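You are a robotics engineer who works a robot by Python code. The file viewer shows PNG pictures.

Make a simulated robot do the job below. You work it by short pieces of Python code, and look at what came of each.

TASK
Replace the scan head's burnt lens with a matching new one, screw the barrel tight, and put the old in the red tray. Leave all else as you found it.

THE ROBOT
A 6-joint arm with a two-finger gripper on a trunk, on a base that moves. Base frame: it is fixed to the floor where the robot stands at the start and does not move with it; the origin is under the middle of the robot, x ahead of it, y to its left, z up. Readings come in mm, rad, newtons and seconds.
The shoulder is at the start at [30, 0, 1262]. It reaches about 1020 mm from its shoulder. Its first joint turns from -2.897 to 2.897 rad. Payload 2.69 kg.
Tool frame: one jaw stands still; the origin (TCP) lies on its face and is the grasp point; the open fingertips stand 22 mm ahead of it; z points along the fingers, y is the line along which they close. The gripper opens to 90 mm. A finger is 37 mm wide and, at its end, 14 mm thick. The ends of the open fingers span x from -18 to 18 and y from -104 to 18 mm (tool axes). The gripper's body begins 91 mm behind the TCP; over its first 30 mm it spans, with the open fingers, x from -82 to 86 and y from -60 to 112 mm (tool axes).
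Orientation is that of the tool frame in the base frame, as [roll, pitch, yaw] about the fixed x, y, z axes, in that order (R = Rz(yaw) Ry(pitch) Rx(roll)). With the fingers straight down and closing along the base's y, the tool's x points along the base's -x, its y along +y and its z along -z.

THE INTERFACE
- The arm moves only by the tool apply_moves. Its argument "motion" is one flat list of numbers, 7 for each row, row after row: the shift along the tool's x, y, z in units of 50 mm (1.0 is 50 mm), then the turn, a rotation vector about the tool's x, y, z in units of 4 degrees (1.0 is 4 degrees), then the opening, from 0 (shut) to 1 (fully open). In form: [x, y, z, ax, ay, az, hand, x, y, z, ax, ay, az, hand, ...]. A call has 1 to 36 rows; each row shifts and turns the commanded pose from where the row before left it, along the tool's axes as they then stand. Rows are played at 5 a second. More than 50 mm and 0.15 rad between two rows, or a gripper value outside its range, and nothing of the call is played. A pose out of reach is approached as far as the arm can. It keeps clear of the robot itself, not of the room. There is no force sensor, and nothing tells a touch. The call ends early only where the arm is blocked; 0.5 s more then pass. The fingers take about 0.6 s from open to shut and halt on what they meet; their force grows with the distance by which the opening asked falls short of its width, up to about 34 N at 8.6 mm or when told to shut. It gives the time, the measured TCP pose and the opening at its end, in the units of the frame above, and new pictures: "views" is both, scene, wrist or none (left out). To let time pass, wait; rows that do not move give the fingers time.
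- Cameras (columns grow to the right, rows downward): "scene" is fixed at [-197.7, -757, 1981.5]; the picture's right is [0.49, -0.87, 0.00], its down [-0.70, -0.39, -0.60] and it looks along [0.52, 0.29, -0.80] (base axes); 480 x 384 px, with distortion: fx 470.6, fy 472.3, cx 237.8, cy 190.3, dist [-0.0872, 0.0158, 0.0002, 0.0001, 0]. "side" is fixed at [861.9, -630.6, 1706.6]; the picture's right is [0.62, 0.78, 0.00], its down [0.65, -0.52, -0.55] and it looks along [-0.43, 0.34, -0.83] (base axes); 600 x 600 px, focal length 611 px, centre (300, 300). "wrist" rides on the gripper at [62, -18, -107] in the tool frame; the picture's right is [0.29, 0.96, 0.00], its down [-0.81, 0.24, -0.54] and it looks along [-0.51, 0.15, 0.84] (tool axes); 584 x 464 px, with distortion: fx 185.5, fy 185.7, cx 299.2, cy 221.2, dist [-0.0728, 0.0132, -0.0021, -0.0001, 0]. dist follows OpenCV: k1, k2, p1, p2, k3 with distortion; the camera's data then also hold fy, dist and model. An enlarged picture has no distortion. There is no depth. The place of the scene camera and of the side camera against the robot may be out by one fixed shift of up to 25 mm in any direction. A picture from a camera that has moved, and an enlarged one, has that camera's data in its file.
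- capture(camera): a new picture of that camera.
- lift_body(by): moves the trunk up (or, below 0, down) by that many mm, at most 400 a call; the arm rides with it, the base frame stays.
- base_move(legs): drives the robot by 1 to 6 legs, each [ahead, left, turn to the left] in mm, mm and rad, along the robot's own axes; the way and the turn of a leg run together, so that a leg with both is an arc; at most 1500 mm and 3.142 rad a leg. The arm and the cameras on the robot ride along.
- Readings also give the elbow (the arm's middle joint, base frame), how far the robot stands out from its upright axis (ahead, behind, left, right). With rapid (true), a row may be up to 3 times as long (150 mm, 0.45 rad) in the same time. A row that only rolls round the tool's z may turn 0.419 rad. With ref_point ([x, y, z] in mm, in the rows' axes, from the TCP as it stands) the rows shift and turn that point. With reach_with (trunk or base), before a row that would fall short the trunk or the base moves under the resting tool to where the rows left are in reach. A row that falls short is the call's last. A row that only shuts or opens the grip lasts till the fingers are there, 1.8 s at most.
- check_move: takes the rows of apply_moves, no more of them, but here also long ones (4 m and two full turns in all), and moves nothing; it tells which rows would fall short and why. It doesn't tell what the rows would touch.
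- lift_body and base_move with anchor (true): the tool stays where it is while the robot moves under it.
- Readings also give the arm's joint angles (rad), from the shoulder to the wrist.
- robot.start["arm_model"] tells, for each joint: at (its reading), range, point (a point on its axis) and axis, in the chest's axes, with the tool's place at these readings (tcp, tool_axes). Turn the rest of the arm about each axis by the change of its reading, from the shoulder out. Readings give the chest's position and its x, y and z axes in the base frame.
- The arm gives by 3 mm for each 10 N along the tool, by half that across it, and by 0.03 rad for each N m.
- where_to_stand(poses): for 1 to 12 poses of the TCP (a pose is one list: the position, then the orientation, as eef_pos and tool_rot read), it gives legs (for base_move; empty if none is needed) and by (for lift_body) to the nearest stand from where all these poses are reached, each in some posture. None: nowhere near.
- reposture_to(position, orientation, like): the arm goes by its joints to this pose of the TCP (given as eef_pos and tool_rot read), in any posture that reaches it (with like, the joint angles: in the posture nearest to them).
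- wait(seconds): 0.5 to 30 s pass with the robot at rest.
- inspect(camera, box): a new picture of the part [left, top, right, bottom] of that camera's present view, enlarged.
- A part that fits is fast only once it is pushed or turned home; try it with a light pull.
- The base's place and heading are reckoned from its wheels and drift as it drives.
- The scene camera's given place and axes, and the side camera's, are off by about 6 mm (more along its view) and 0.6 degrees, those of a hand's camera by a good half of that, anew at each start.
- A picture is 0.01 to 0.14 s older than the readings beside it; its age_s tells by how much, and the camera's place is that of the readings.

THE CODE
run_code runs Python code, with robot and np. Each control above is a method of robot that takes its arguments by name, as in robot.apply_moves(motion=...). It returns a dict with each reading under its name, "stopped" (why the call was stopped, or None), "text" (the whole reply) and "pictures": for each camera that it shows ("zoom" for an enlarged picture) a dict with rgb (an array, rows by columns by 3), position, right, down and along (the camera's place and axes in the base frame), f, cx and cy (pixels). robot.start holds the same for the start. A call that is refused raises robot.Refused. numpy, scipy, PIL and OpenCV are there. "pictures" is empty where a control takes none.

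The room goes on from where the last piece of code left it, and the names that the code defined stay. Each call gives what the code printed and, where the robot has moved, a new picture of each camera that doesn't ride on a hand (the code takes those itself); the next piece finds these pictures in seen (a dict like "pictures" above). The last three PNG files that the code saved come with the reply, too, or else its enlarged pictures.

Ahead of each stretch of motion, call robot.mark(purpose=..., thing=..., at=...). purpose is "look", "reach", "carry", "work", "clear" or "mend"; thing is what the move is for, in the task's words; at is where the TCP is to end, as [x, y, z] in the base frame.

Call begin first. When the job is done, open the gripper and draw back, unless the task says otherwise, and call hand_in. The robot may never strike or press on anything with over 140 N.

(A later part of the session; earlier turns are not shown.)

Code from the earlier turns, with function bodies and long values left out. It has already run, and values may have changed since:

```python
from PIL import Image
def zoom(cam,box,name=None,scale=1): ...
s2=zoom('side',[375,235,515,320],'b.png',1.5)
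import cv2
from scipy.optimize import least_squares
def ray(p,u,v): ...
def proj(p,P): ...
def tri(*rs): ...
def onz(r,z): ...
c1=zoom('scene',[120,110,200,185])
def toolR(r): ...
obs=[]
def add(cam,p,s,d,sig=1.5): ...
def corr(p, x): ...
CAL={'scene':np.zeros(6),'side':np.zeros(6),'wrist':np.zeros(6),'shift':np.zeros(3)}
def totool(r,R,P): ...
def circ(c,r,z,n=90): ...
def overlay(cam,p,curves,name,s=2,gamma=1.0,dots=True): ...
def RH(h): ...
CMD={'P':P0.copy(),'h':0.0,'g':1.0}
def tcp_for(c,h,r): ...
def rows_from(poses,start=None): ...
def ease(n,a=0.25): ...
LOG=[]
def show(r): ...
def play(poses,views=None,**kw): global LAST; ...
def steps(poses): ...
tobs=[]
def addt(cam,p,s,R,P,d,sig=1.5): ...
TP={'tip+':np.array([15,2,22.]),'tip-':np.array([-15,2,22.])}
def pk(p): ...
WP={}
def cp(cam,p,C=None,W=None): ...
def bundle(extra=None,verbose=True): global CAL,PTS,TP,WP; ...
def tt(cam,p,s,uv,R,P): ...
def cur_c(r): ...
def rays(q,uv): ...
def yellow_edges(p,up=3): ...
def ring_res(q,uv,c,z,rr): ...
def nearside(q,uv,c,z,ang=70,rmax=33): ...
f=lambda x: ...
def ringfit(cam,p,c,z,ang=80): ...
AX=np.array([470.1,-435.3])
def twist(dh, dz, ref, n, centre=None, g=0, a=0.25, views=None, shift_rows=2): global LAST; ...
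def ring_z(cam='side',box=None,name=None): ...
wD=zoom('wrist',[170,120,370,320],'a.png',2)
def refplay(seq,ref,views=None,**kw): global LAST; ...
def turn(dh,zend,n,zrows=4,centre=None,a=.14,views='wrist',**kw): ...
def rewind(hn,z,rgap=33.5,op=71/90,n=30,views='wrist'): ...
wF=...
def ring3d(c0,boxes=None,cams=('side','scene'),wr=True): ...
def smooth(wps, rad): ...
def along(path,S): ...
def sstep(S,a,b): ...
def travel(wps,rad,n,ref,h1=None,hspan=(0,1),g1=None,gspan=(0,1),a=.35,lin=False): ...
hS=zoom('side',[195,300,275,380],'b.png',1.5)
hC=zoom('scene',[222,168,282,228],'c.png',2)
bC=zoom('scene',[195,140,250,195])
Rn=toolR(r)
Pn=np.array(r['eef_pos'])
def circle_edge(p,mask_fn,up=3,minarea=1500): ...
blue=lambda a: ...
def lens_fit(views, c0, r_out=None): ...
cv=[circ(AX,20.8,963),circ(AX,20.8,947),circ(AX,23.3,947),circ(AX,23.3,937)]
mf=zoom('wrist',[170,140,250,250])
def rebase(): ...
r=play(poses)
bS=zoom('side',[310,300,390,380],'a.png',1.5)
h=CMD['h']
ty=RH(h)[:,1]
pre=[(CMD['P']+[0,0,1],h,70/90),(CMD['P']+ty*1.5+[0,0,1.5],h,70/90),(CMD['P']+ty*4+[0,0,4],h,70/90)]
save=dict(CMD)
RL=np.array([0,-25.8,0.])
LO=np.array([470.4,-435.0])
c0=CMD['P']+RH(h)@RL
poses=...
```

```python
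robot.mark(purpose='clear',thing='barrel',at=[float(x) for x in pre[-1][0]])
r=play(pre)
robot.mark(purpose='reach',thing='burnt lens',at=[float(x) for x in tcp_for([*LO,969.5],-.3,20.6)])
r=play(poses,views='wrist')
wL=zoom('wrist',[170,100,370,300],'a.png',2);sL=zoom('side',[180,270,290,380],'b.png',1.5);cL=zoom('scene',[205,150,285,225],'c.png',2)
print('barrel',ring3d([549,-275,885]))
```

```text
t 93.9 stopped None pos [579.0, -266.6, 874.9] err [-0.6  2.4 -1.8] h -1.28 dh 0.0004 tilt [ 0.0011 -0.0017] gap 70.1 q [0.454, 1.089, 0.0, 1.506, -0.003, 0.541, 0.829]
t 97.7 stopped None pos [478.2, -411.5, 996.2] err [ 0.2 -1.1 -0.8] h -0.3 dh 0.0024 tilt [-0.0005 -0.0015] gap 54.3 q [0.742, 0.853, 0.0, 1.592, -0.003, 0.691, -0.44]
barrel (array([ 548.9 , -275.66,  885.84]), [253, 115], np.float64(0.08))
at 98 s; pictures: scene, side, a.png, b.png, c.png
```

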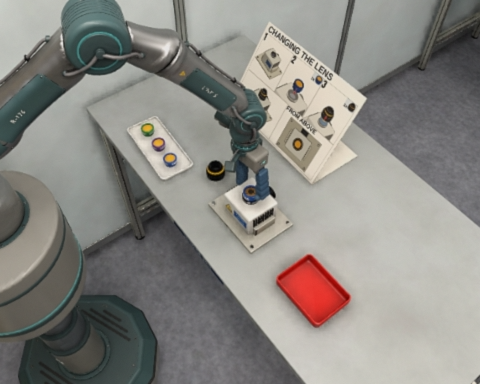

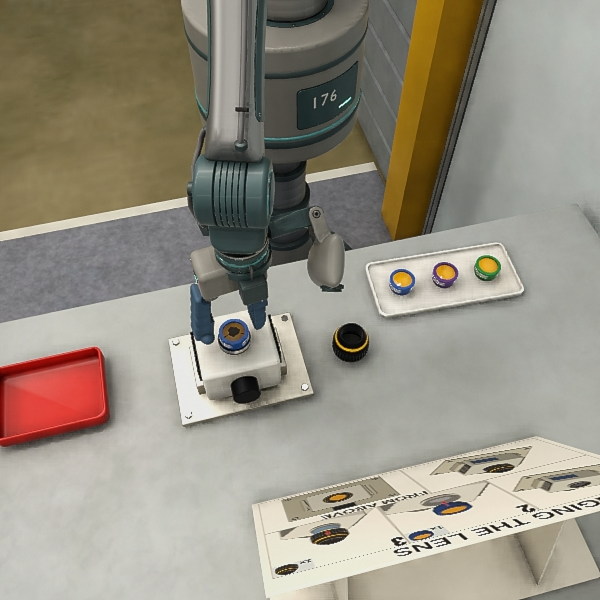

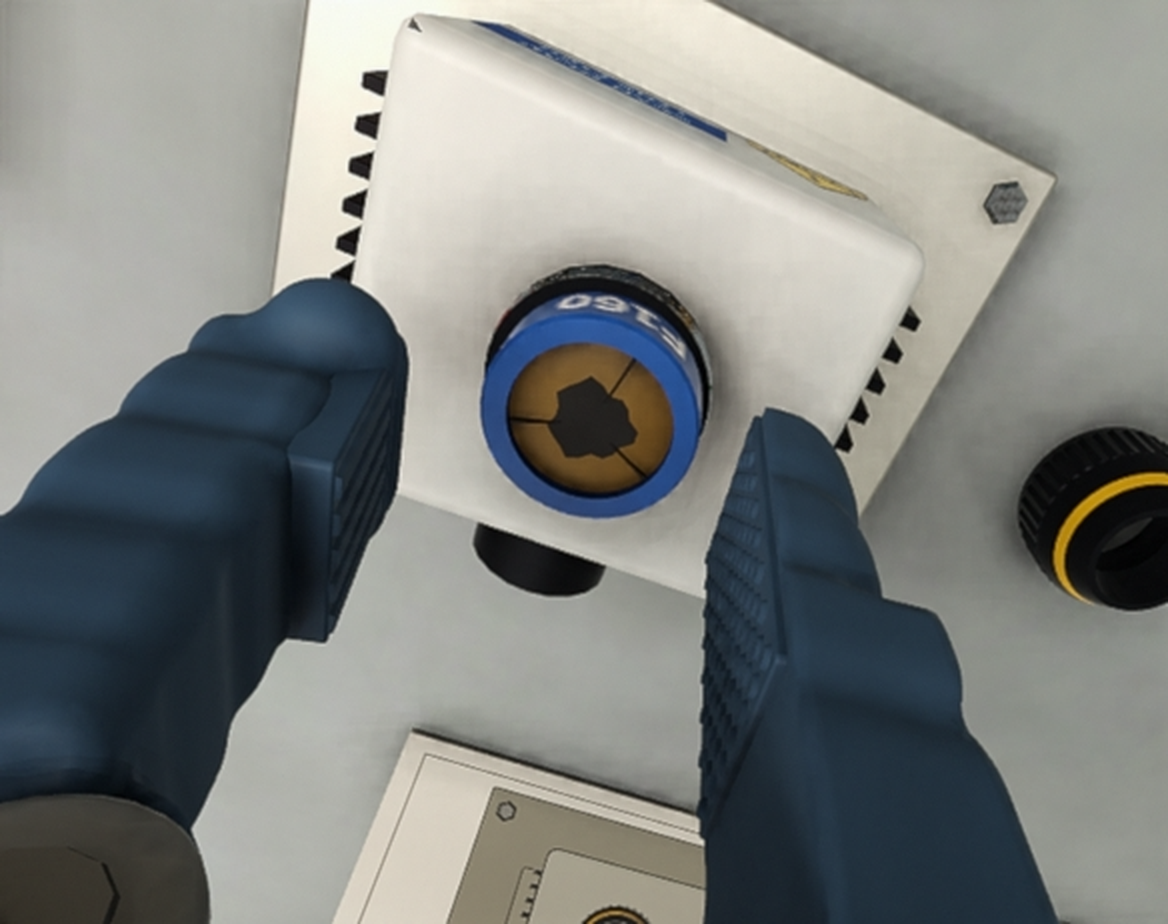

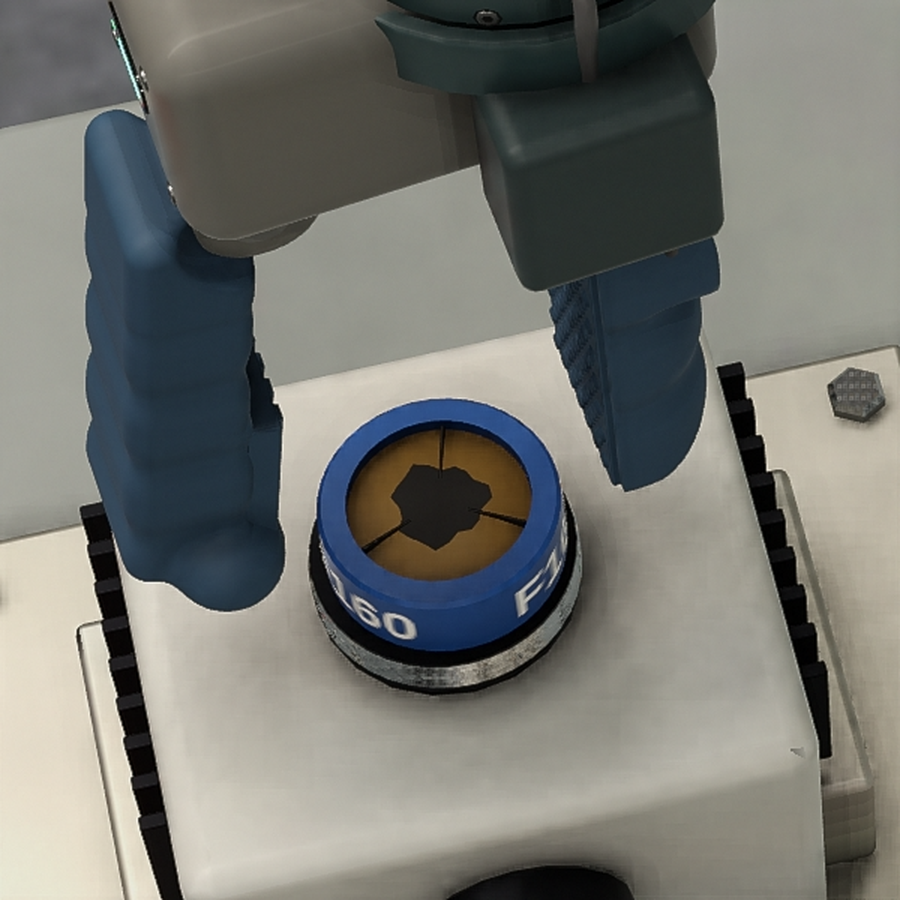

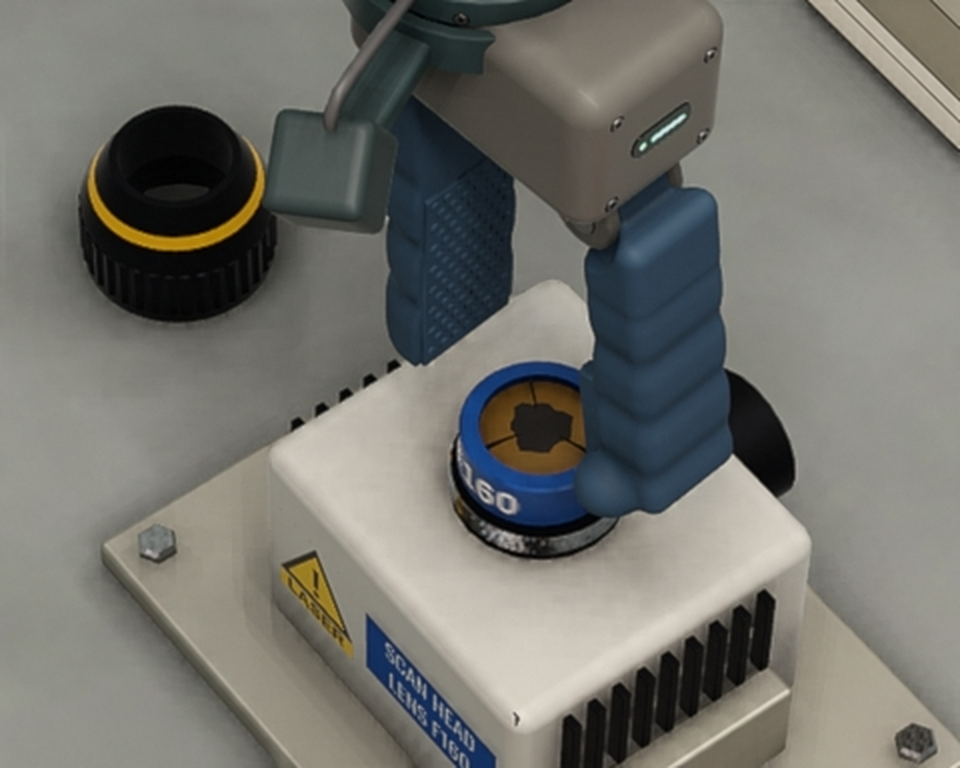

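```python
RLn=toolR(r);PLn=np.array(r['eef_pos'])
def lens1(cam,p,c0,free=True):
    q=cp(cam,p);uv=np.concatenate(circle_edge(p,lambda a:(a[...,2]-a[...,0]>35)&(a[...,2]>70)));c0=np.array(c0,float)
    o,d=rays(q,uv);X=o+d*((c0[2]-o[2])/d[:,2])[:,None]
    v=X[:,:2]-c0[:2];n=np.linalg.norm(v,axis=1);e=(o[:2]-c0[:2]);e/=np.linalg.norm(e);cs=v@e/n
    a,b=uv[(n>18)&(n<24)&(cs<-.15)],uv[(n>12.5)&(n<18.2)&(cs>.1)]
    def f(x):
        z=x[2] if free else c0[2];out=[]
        for u,rr,dz in ((a,20.9,-.6),(b,15.9,0)):
            o,d=rays(q,u);X=o+d*((z+dz-o[2])/d[:,2])[:,None];out.append(np.hypot(*(X[:,:2]-x[:2]).T)-rr)
        return np.concatenate(out)
    s=least_squares(f,c0 if free else c0[:2],loss='soft_l1',f_scale=.15);X=s.x if free else np.r_[s.x,c0[2]]
    return X,proj(q,X)[0],(len(a),len(b),np.abs(s.fun).mean().round(3))
for cam,p,fr in (('side',hS,False),('scene',hC,False),('wrist',wL,True)):
    X,uv,e=lens1(cam,p,[*LO,963.7],fr);print(cam,X.round(2),e);obs.append((cam,p,uv[0],uv[1],'old',.7))
add('wrist',wL,2,{'B1':(1007,202),'pL':(1056,180),'mk':(414,24)},1.2)
addt('side',sL,1.5,RLn,PLn,{'tip-':(620,486)},3)
addt('scene',cL,2,RLn,PLn,{'tip+':(424,361),'tip-':(508,304)},2)
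import inspect as _i
def bundle(verbose=True):
    global CAL,PTS,TP,WP
    names=sorted({o[4] for o in obs});tn=sorted(TP);wk=sorted({pk(o[1]) for o in obs if o[0]=='wrist'})
    X0=[]
    for n in names:
        rs=[ray(cp(o[0],o[1]),o[2],o[3]) for o in obs if o[4]==n]
        X0.append(tri(*rs)[0] if len(rs)>1 else onz(rs[0],876))
    x0=np.concatenate([CAL['scene'],CAL['side'],CAL['wrist'],CAL['shift'],np.ravel(X0),np.ravel([TP[n] for n in tn]),np.zeros(6*len(wk))])
    k1=21+3*len(names);k2=k1+3*len(tn)
    def un(x):
        C={'scene':x[:6],'side':x[6:12],'wrist':x[12:18],'shift':x[18:21]}
        return C,{n:x[21+3*i:24+3*i] for i,n in enumerate(names)},{n:x[k1+3*i:k1+3+3*i] for i,n in enumerate(tn)},{n:x[k2+6*i:k2+6+6*i] for i,n in enumerate(wk)}
    def res(x):
        C,P,T,W=un(x);r=[];cache={}
        for cam,p,u,v,n,s in obs:
            if id(p) not in cache: cache[id(p)]=cp(cam,p,C,W)
            r+=list((proj(cache[id(p)],P[n])[0]-[u,v])/s)
        for cam,p,u,v,n,s,R,Pt in tobs:
            r+=list((proj(cp(cam,p,C,{}),Pt+R@T[n])[0]-[u,v])/s)
        for c,k in (('scene',1),('side',1),('wrist',.6)):
            r+=list(C[c][:3]/(np.array([4,4,7])*k))+list(C[c][3:]/(0.007*k))
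        r+=list(C['shift']/12)
        for w in W.values(): r+=list(w[:3]/.8)+list(w[3:]/.003)
        for grp in (('B1','B2','B3','B4'),('blue','purple','green')):
            zs=[P[b][2] for b in grp];r+=list((np.array(zs)-np.mean(zs))/0.2)
        a,b=T['tip+'],T['tip-']
        r+=[(a[0]+b[0])/.3,(a[1]-b[1])/.2,(a[2]-b[2])/.2,(a[1]-1.2)/1,(a[2]-21)/1.5]
        return np.array(r)
    s=least_squares(res,x0,x_scale='jac',loss='soft_l1',f_scale=2,max_nfev=30)
    CAL,PTS,TP,WP=un(s.x)
    if verbose:
        print('cost',s.cost)
        for k,v in CAL.items(): print(k,v.round(4).tolist())
        cov=np.linalg.inv(s.jac.T@s.jac);sd=np.sqrt(np.diag(cov))
        for i,n in enumerate(names): print(n,PTS[n].round(1),sd[21+3*i:24+3*i].round(1))
        print({k:v.round(1).tolist() for k,v in TP.items()});print([v.round(3).tolist() for v in WP.values()])
        rr=res(s.x)
        print([(o[0],o[4],rr[2*i:2*i+2].round(1).tolist()) for i,o in enumerate(obs+tobs) if np.hypot(*rr[2*i:2*i+2])>1.8])
bundle()
def intool(cam_pic,X,R,P):
    # world point (bundle frame) -> tool frame, through this picture's own pose correction
    q=cp('wrist',cam_pic);q0=cp('wrist',cam_pic,W={})
    M=np.stack([q['right'],q['down'],q['along']],1);M0=np.stack([q0['right'],q0['down'],q0['along']],1)
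    return R.T@(q0['position']+M0@M.T@(X-q['position'])-P)
print('old in tool',intool(wL,PTS['old'],RLn,PLn).round(2))
```

```text
side [ 470.45 -434.82  963.7 ] (159, 129, np.float64(0.047))
scene [ 470.58 -435.05  963.7 ] (71, 57, np.float64(0.06))
wrist [ 469.14 -436.17  962.79] (74, 71, np.float64(0.069))
cost 739.8706434376398
scene [1.8981, 0.5621, 11.384, -0.0052, 0.0043, -0.0002]
side [-0.5732, -2.3276, -2.4235, -0.0029, 0.0036, -0.0012]
wrist [0.3513, -1.0679, -6.8191, 0.0026, -0.0011, 0.0056]
shift [4.629, -4.3688, -5.6654]
B1 [ 447.3 -329.5  865.6] [0.7 0.7 1.7]
B2 [ 377.4 -491.8  865.7] [0.6 0.5 1.7]
B3 [ 492.  -541.8  865.7] [0.6 0.5 1.7]
B4 [ 563.1 -381.4  865.6] [0.7 0.6 1.7]
blue [ 516.8 -135.8  878.8] [0.9 1.3 2.1]
clampF [ 474.4 -510.9  891.1] [0.6 0.5 1.7]
clampN [ 411.9 -483.9  889.5] [0.7 0.6 1.9]
green [585.1  -1.9 878.8] [1.1 1.8 2.1]
mk [ 405.9 -464.4  934.5] [0.5 0.4 1.6]
mk2 [ 534.  -407.7  932.9] [0.6 0.6 1.9]
old [ 470.3 -435.5  963.9] [0.5 0.3 1.6]
pF [ 497.6 -556.6  860.3] [0.6 0.6 1.8]
pL [ 442.1 -315.1  859.3] [0.7 0.8 2. ]
pN [ 363.1 -497.1  859.6] [0.6 0.5 1.8]
purple [551.2 -68.8 878.8] [1.  1.6 2.1]
ring [ 469.9 -436.2  976.4] [0.5 0.4 1.6]
top [ 470.  -436.   983.2] [0.6 0.5 1.7]
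{'tip+': [15.9, 2.3, 21.1], 'tip-': [-15.8, 2.3, 21.1]}
[[-0.319, 0.521, 0.032, -0.001, -0.002, -0.001], [2.08, -50.354, 4.451, 0.004, -0.012, 0.598], [-0.256, 1.472, -0.661, -0.002, 0.003, 0.001], [-0.168, 0.651, -0.263, -0.001, -0.0, -0.002], [0.511, -0.128, -0.246, 0.0, 0.001, -0.003], [-0.48, 1.058, -0.354, -0.001, 0.001, -0.002]]
[('side', 'B1', [-0.2, -1.8]), ('wrist', 'pN', [-1.2, 1.8]), ('wrist', 'B2', [6.5, 2.6]), ('wrist', 'B1', [-16.8, 13.4]), ('wrist', 'pN', [0.6, -31.5]), ('wrist', 'pL', [-23.8, 0.3]), ('side', 'tip+', [-0.1, -2.0]), ('scene', 'tip+', [-0.5, 2.1])]
old in tool [  1.49 -25.8   33.73]
at 98 s; pictures: none, as the robot has not moved
```

```python
obs[:]=[(o[0],o[1],o[2],o[3],{'B2':'B3','pN':'pF'}.get(o[4],o[4]) if o[1] is wD else o[4],o[5]) for o in obs]
WP={}
bundle()
print('old in tool',intool(wL,PTS['old'],RLn,PLn).round(2))
print('bolt centre',np.mean([PTS[b] for b in ('B1','B2','B3','B4')],0))
print('barrel',ring3d([549,-275,885]))
print('new',lens_fit([('side',s2),('scene',c1)],PTS['blue']))
```

```text
cost 32.53768356506332
scene [0.854, -0.282, 11.3294, -0.0067, 0.0064, -0.0002]
side [-1.3241, -1.5746, -1.8366, -0.0021, 0.0015, -0.0008]
wrist [0.0388, -0.8518, -6.6376, 0.0015, 0.0003, 0.0043]
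shift [4.9717, -1.922, -7.4916]
B1 [ 446.8 -330.4  864.9] [0.6 0.6 1.7]
B2 [ 376.5 -491.   865. ] [0.5 0.5 1.7]
B3 [ 491.4 -541.6  865. ] [0.5 0.5 1.7]
B4 [ 562.2 -381.1  865. ] [0.6 0.6 1.7]
blue [ 515.8 -136.6  878.3] [0.8 1.3 2.1]
clampF [ 473.6 -510.7  890.4] [0.6 0.5 1.7]
clampN [ 411.2 -483.7  889. ] [0.6 0.6 1.8]
green [584.   -3.3 878.3] [1.1 1.8 2.1]
mk [ 405.3 -464.2  934. ] [0.5 0.4 1.6]
mk2 [ 533.3 -407.6  932.7] [0.5 0.6 1.9]
old [ 469.7 -435.4  963.1] [0.4 0.3 1.6]
pF [ 497.1 -556.2  859.6] [0.5 0.5 1.8]
pL [ 441.2 -315.5  857.9] [0.6 0.7 2. ]
pN [ 361.6 -496.6  858.9] [0.6 0.5 1.7]
purple [550.1 -69.9 878.3] [0.9 1.6 2.1]
ring [ 469.3 -436.   975.7] [0.4 0.3 1.6]
top [ 469.3 -435.8  982.4] [0.5 0.5 1.7]
{'tip+': [15.7, 2.3, 21.2], 'tip-': [-15.5, 2.3, 21.3]}
[[-0.198, 0.084, 0.059, 0.001, -0.002, 0.0], [-0.605, 0.351, -0.311, -0.001, -0.005, 0.006], [0.02, 0.296, -0.284, -0.0, 0.002, 0.001], [0.042, 0.495, 0.169, -0.002, -0.0, -0.0], [0.429, -0.308, 0.392, 0.0, 0.002, -0.001], [-0.372, 0.841, 0.165, -0.001, 0.001, -0.002]]
[('side', 'tip+', [0.0, -1.8])]
old in tool [  1.17 -25.65  33.46]
bolt centre [ 469.22263926 -436.03875341  864.96381121]
barrel (array([ 548.05, -277.04,  885.35]), [259, 121], np.float64(0.08))
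new (array([ 515.51, -136.27,  878.08,   20.73,   16.2 ]), [(75, 57), (48, 37)], np.float64(0.102))
at 98 s; pictures: 159_zoom.png, 160_zoom.png
```

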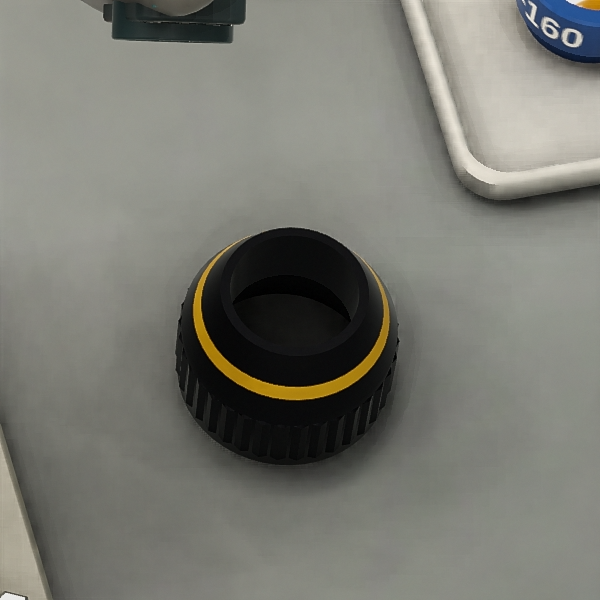

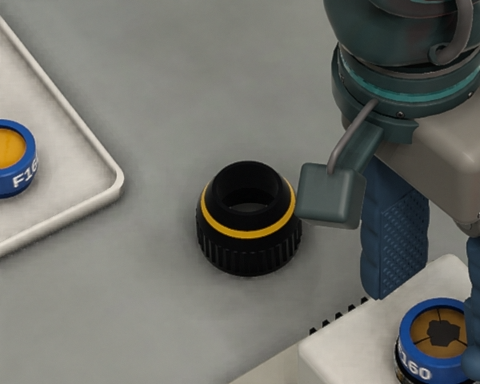

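```python
h=CMD['h'];R=RH(h);P=CMD['P'].copy()
seq=[((.4,-.3,4),54),((.9,-1,12),54),((1.2,-2.6,20),52),((1.2,-4.2,25.3),50),((1.2,-4.8,27.7),48),((1.2,-4.8,27.7),0)]
poses=[(P+R@np.array(d),h,g/90) for d,g in seq]
r=play(poses,views='wrist')
wM=zoom('wrist',[190,130,350,290],'a.png',2);sM=zoom('side',[190,290,280,380],'b.png',1.5);cM=zoom('scene',[220,165,285,225],'c.png',2)
X,uv,e=lens1('wrist',wM,[*LO,963.1]);print(X,e,toolR(r).T@(X-r['eef_pos']))
```

```text
t 99.4 stopped None pos [474.8, -415.5, 968.3] err [-0.7 -0.9 -1. ] h -0.3 dh -0.0006 tilt [-0.0039 -0.0025] gap 40.2 q [0.75, 0.906, 0.0, 1.574, -0.007, 0.66, -0.445]
[ 470.56957759 -434.52813235  961.84389867] (107, 105, np.float64(0.274)) [ -1.61259588 -19.40420105   6.52104709]
at 99 s; pictures: scene, side, a.png, b.png, c.png
```

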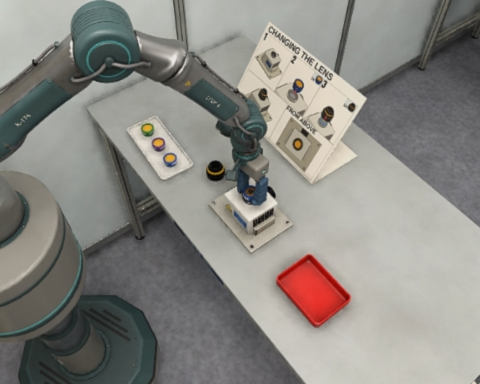

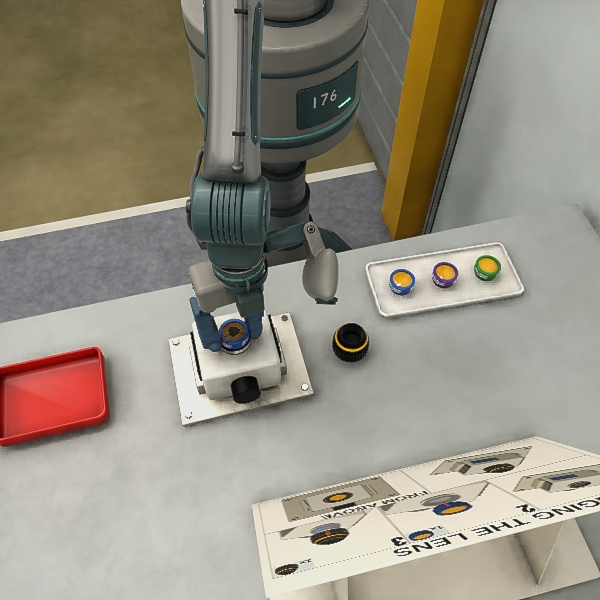

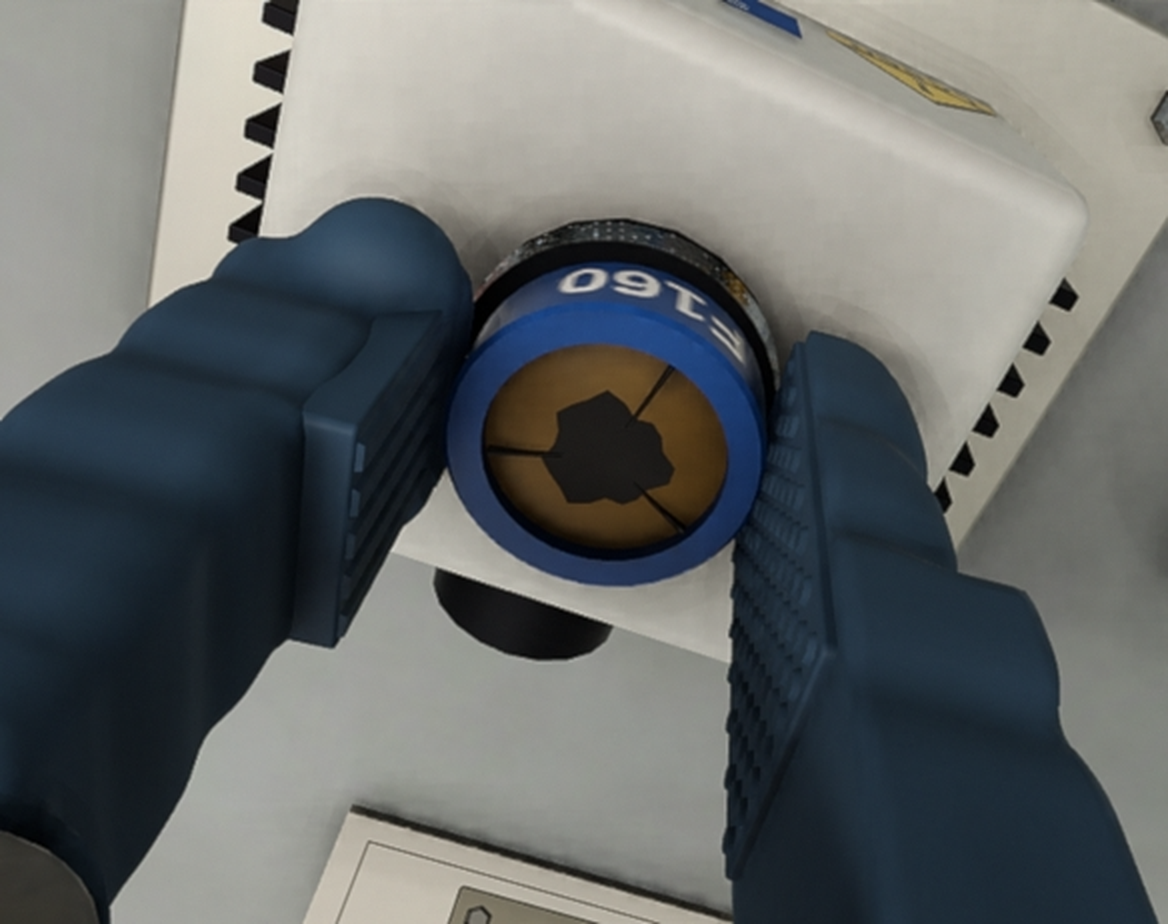

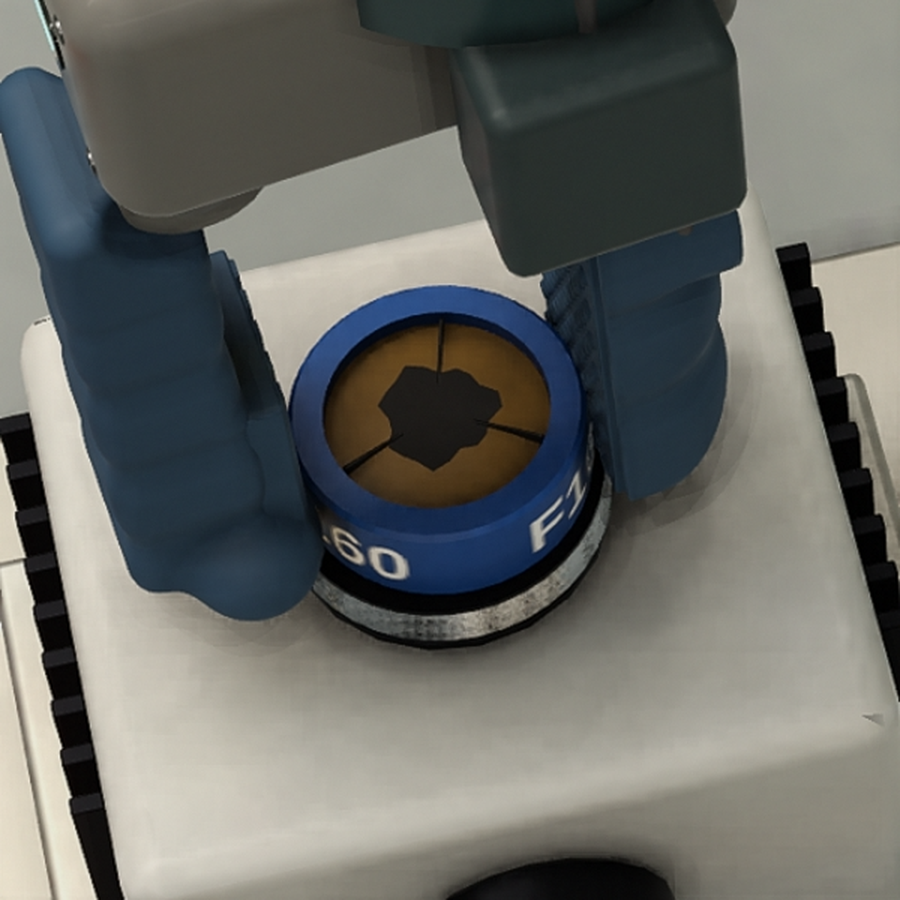

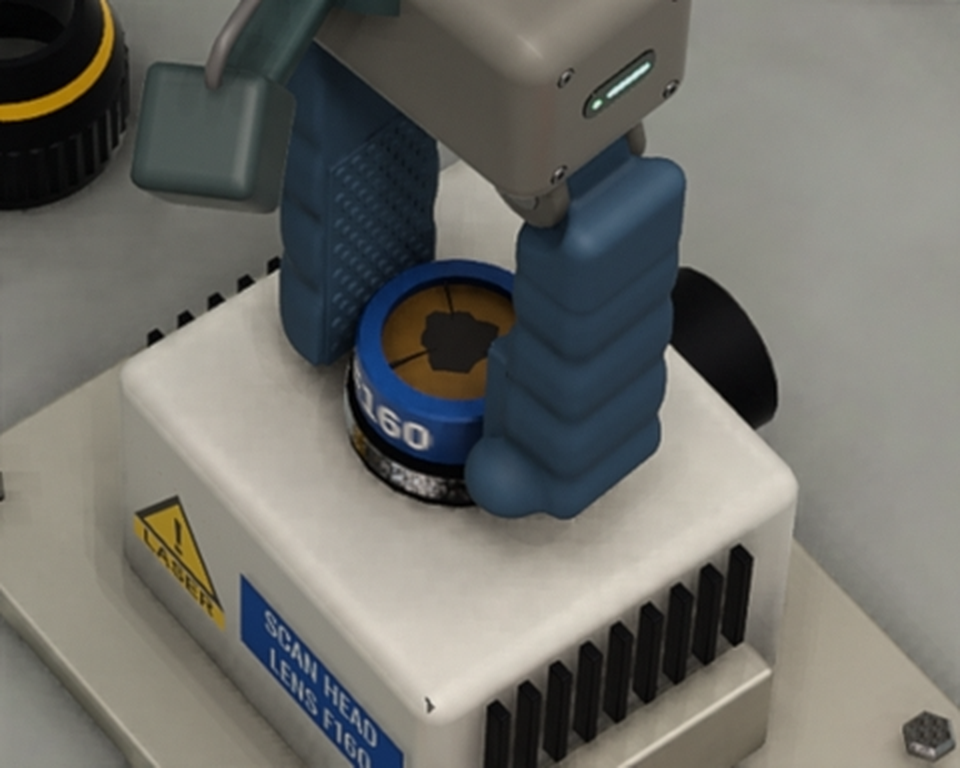

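```python
def lens1(cam,p,c0,free=True):
    q=cp(cam,p);uv=np.concatenate(circle_edge(p,lambda a:(a[...,2]>1.5*a[...,1])&(a[...,2]-a[...,0]>35)));c0=np.array(c0,float)
    o,d=rays(q,uv);X=o+d*((c0[2]-o[2])/d[:,2])[:,None]
    v=X[:,:2]-c0[:2];n=np.linalg.norm(v,axis=1);e=(o[:2]-c0[:2]);e/=np.linalg.norm(e);cs=v@e/n
    a,b=uv[(n>18)&(n<24)&(cs<-.3)],uv[(n>12.5)&(n<18.2)&(cs>.0)]
    def f(x):
        z=x[2] if free else c0[2];out=[]
        for u,rr,dz in ((a,20.9,-.6),(b,15.9,0)):
            o,d=rays(q,u);X=o+d*((z+dz-o[2])/d[:,2])[:,None];out.append(np.hypot(*(X[:,:2]-x[:2]).T)-rr)
        return np.concatenate(out)
    s=least_squares(f,c0 if free else c0[:2],loss='soft_l1',f_scale=.15);X=s.x if free else np.r_[s.x,c0[2]]
    return X,proj(q,X)[0],(len(a),len(b),np.abs(s.fun).mean().round(3))
X,uv,e=lens1('wrist',wM,[*LO,963.1]);print(X,e,toolR(r).T@(X-r['eef_pos']))
SEAT=dict(CMD);SEATr=dict(LAST);SEAT_tool=toolR(r).T@(X-r['eef_pos'])
robot.mark(purpose='carry',thing='burnt lens',at=[float(x) for x in CMD['P']+[0,0,24]])
r=play([(CMD['P']+[0,0,z],CMD['h'],0) for z in (1.5,4.5,9,15,21,24)],views='wrist')
wN=zoom('wrist',[190,130,350,290],'a.png',2);sN=zoom('side',[190,290,280,380],'b.png',1.5);cN=zoom('scene',[220,165,285,225],'c.png',2)
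X,uv,e=lens1('wrist',wN,[*LO,987]);print(X,e,toolR(r).T@(X-r['eef_pos']))
```

```text
[ 470.54056255 -434.44192589  961.75691469] (86, 106, np.float64(0.175)) [ -1.55961847 -19.33013834   6.60792487]
t 101.0 stopped None pos [475.7, -413.2, 993.4] err [0.2 1.4 0.1] h -0.3 dh 0.0004 tilt [-0.0052 -0.    ] gap 40.2 q [0.747, 0.864, 0.0, 1.583, -0.003, 0.695, -0.445]
[ 471.72259136 -432.44299693  985.05931359] (92, 96, np.float64(0.911)) [ -1.92064318 -19.54641526   8.36232863]
at 101 s; pictures: scene, side, a.png, b.png, c.png
```

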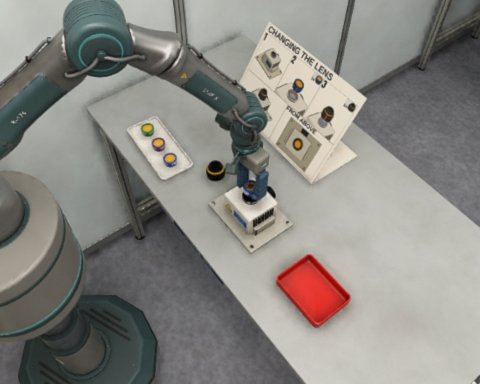

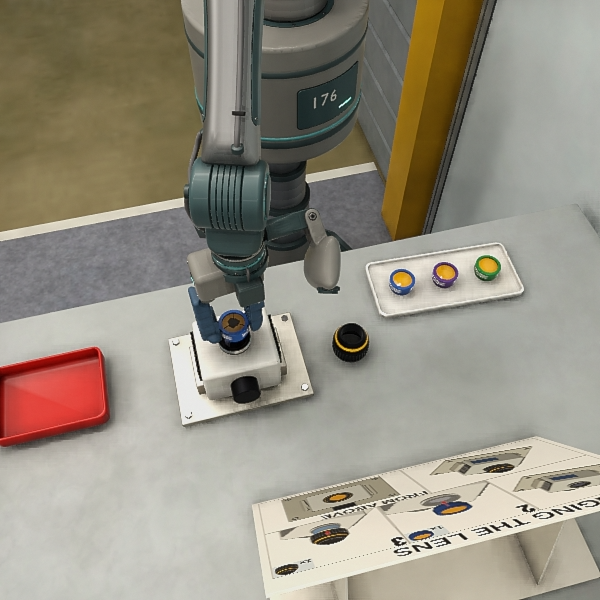

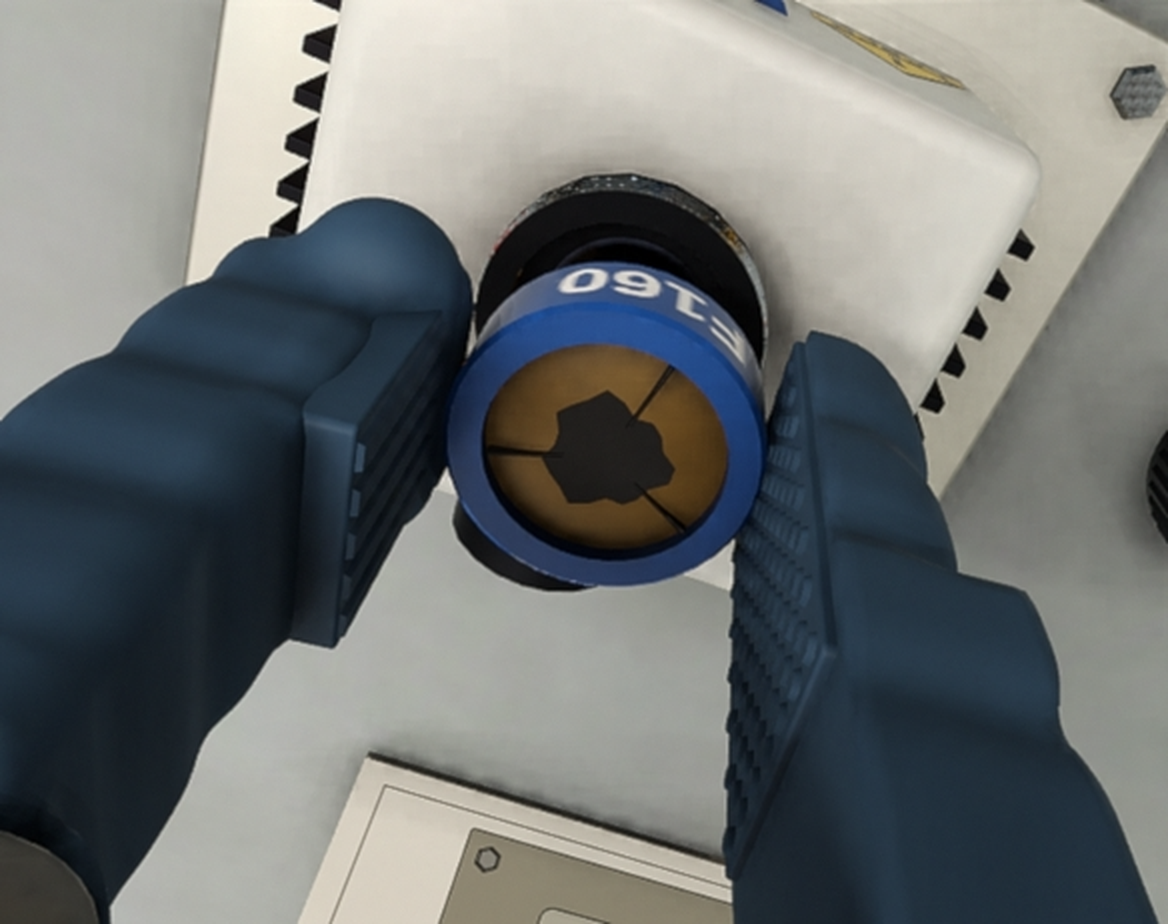

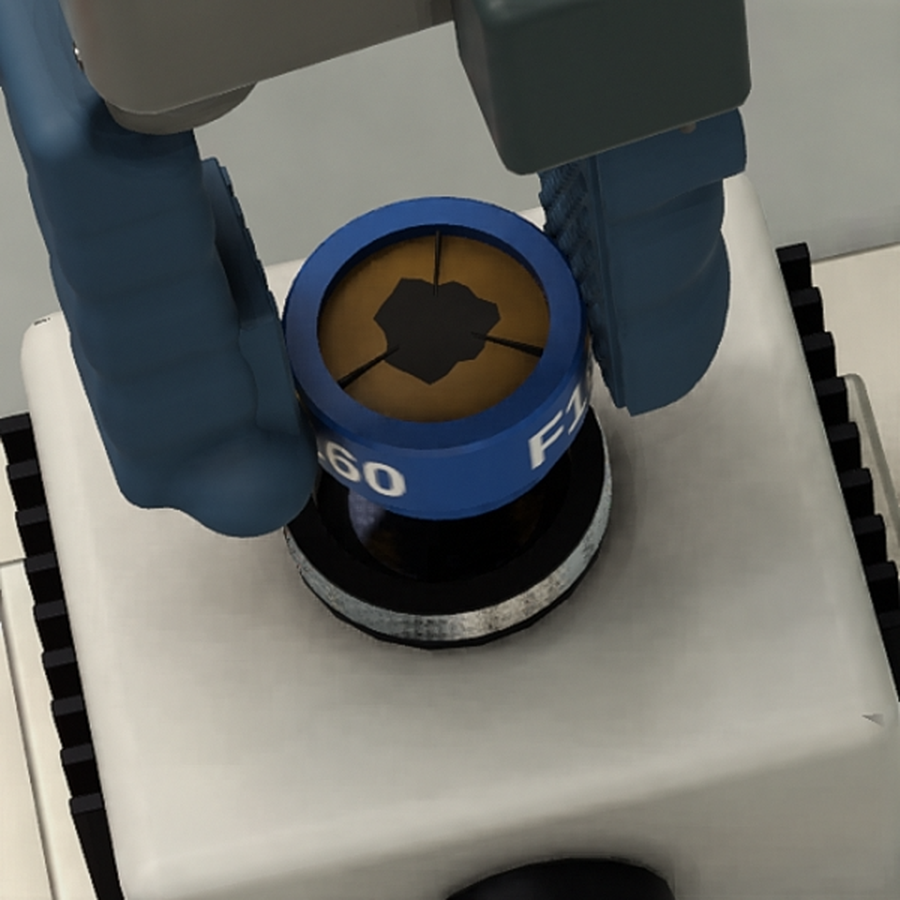

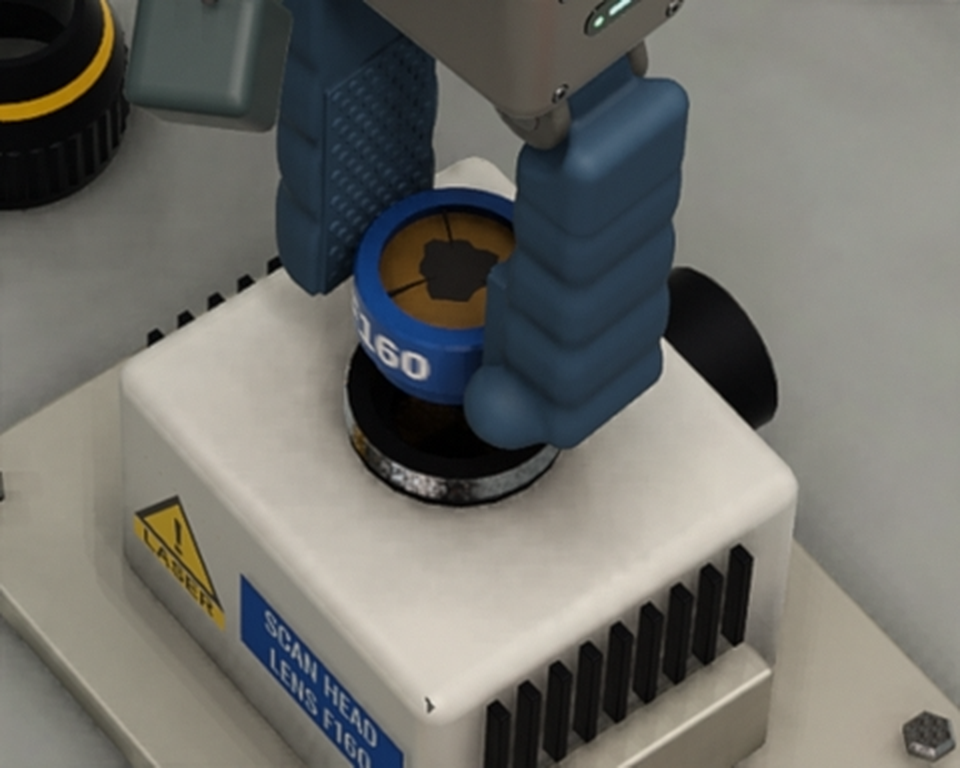

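```python
RG=np.array([0,-20.3,0.]);TR=np.array([345.,-683.])
c0=CMD['P']+RH(CMD['h'])@RG
poses=travel([[c0[0],c0[1],1005],[*TR,1005],[*TR,884.8]],[(12,30),(150,85)],18,RG,a=.42)
print(steps(poses));print(np.array([p[0]+RH(p[1])@RG for p in poses]).round(0).tolist())
robot.mark(purpose='carry',thing='burnt lens',at=[float(x) for x in poses[-1][0]])
r=play(poses,views='wrist')
zoom('wrist',[130,80,410,340],'a.png',2);sT=zoom('side',[0,335,110,445],'b.png',1.5);cT=zoom('scene',[275,245,355,325],'c.png',2)
print(lens_fit([('side',sT),('scene',cT)],np.array([*TR,878.])))
```

```text
(18, np.float64(34.6), np.float64(0.0))
[[469.0, -434.0, 996.0], [467.0, -438.0, 1001.0], [463.0, -448.0, 1004.0], [455.0, -462.0, 1005.0], [446.0, -481.0, 1005.0], [435.0, -503.0, 1005.0], [422.0, -530.0, 1005.0], [406.0, -560.0, 1005.0], [391.0, -591.0, 1002.0], [376.0, -622.0, 996.0], [361.0, -650.0, 983.0], [351.0, -670.0, 964.0], [346.0, -680.0, 942.0], [345.0, -683.0, 921.0], [345.0, -683.0, 905.0], [345.0, -683.0, 894.0], [345.0, -683.0, 887.0], [345.0, -683.0, 885.0]]
t 105.0 stopped None pos [350.7, -663.7, 884.4] err [-0.3 -0.1 -0.4] h -0.3 dh 0.0004 tilt [-0.0033 -0.0006] gap 40.2 q [1.119, 1.354, 0.0, 0.833, -0.005, 0.951, -0.817]
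(array([ 346.67, -682.98,  879.31,   20.31,   16.46]), [(45, 69), (0, 39)], np.float64(0.381))
at 105 s; pictures: scene, side, a.png, b.png, c.png
```

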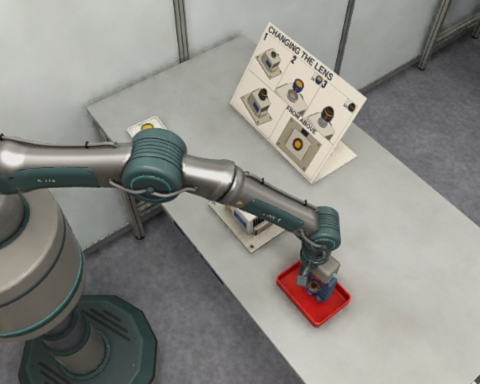

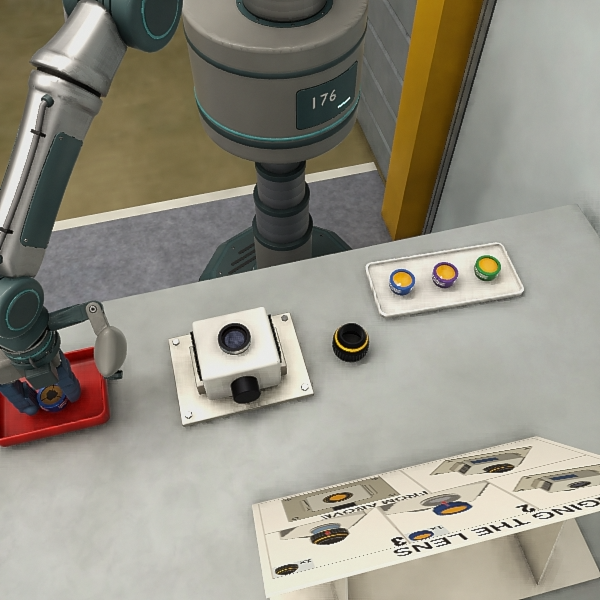

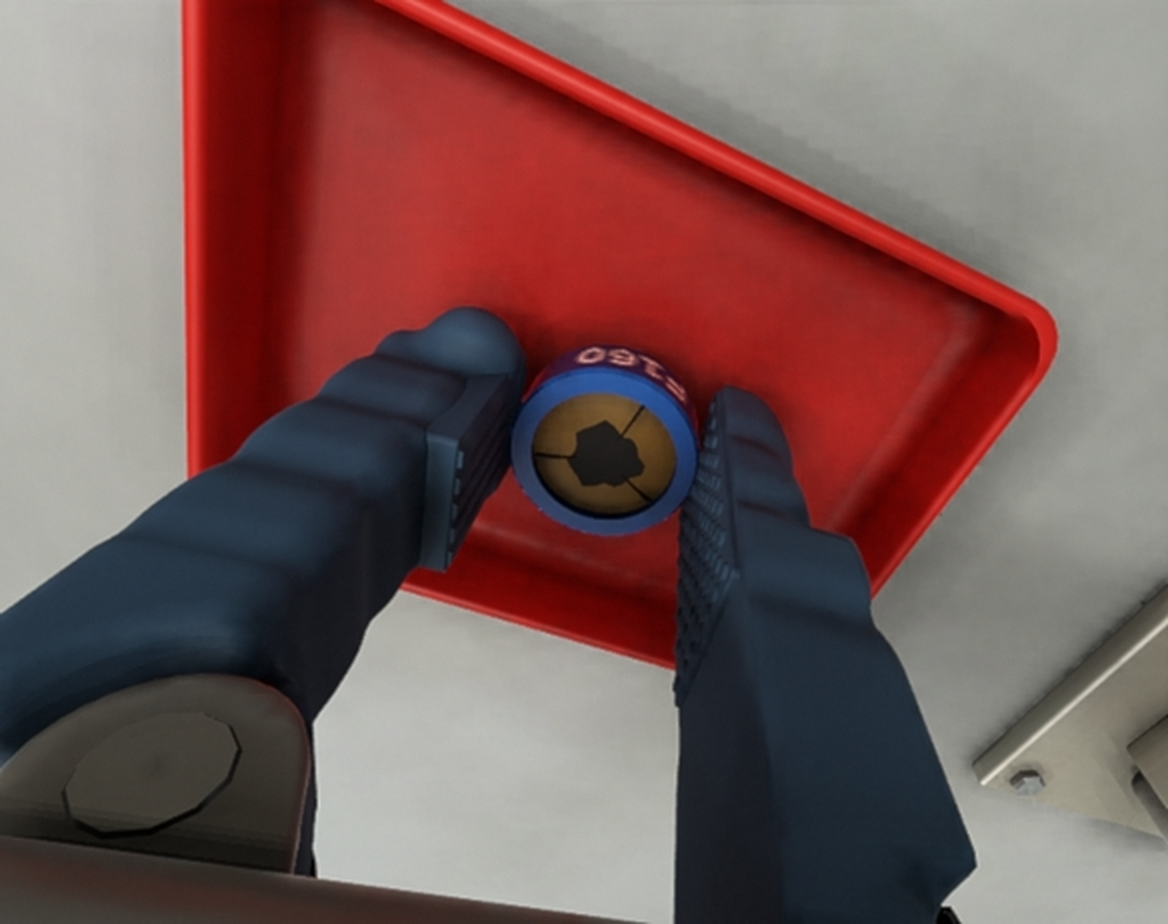

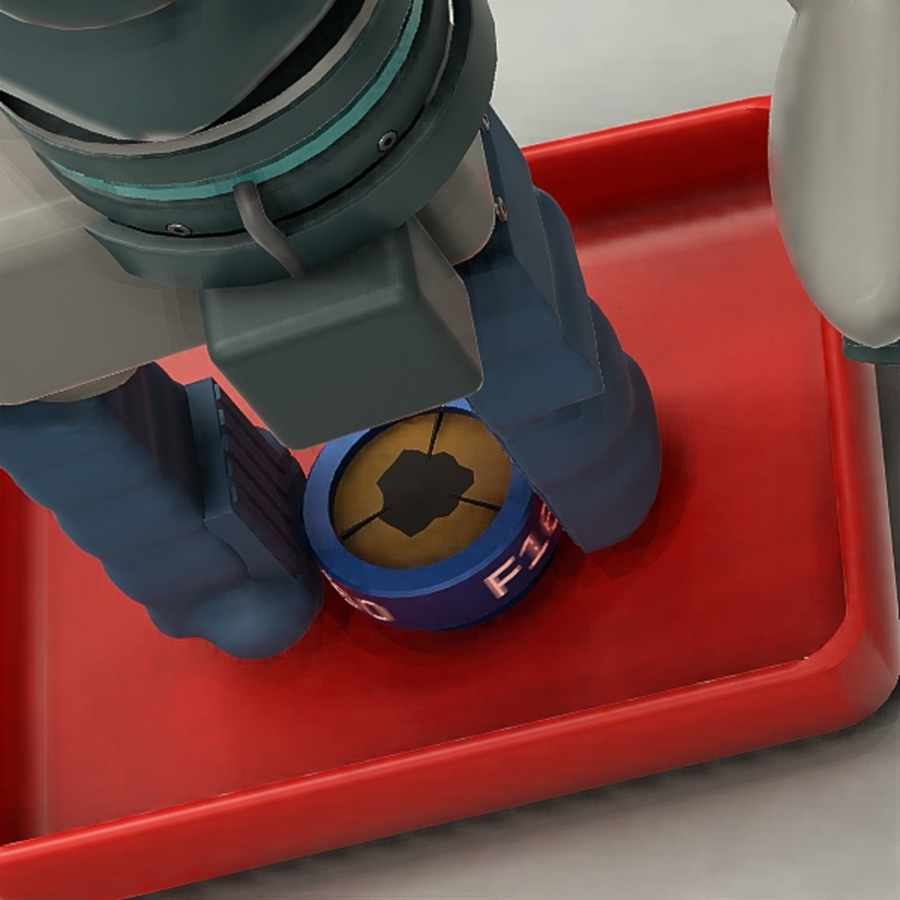

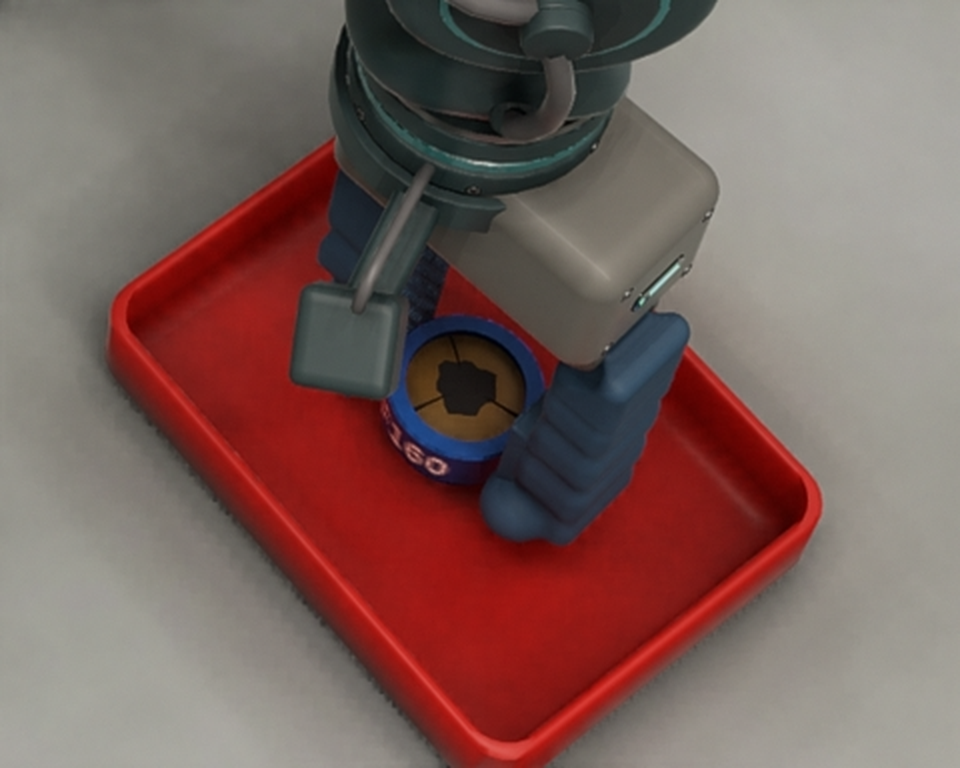

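```python
AX=np.array([469.3,-435.9])
kS=zoom('side',[205,308,265,368]);kC=zoom('scene',[230,175,274,211])
cv=[circ(AX,23.3,946.5),circ(AX,18.5,946.5),circ(AX,18.5,938.5)]
overlay('side',kS,cv,'a.png',1.5,.5);overlay('scene',kC,cv,'b.png',2,.5)
nS=zoom('side',[372,252,432,312],'c.png',1.5)
```

```text
at 105 s; pictures: a.png, b.png, c.png
```

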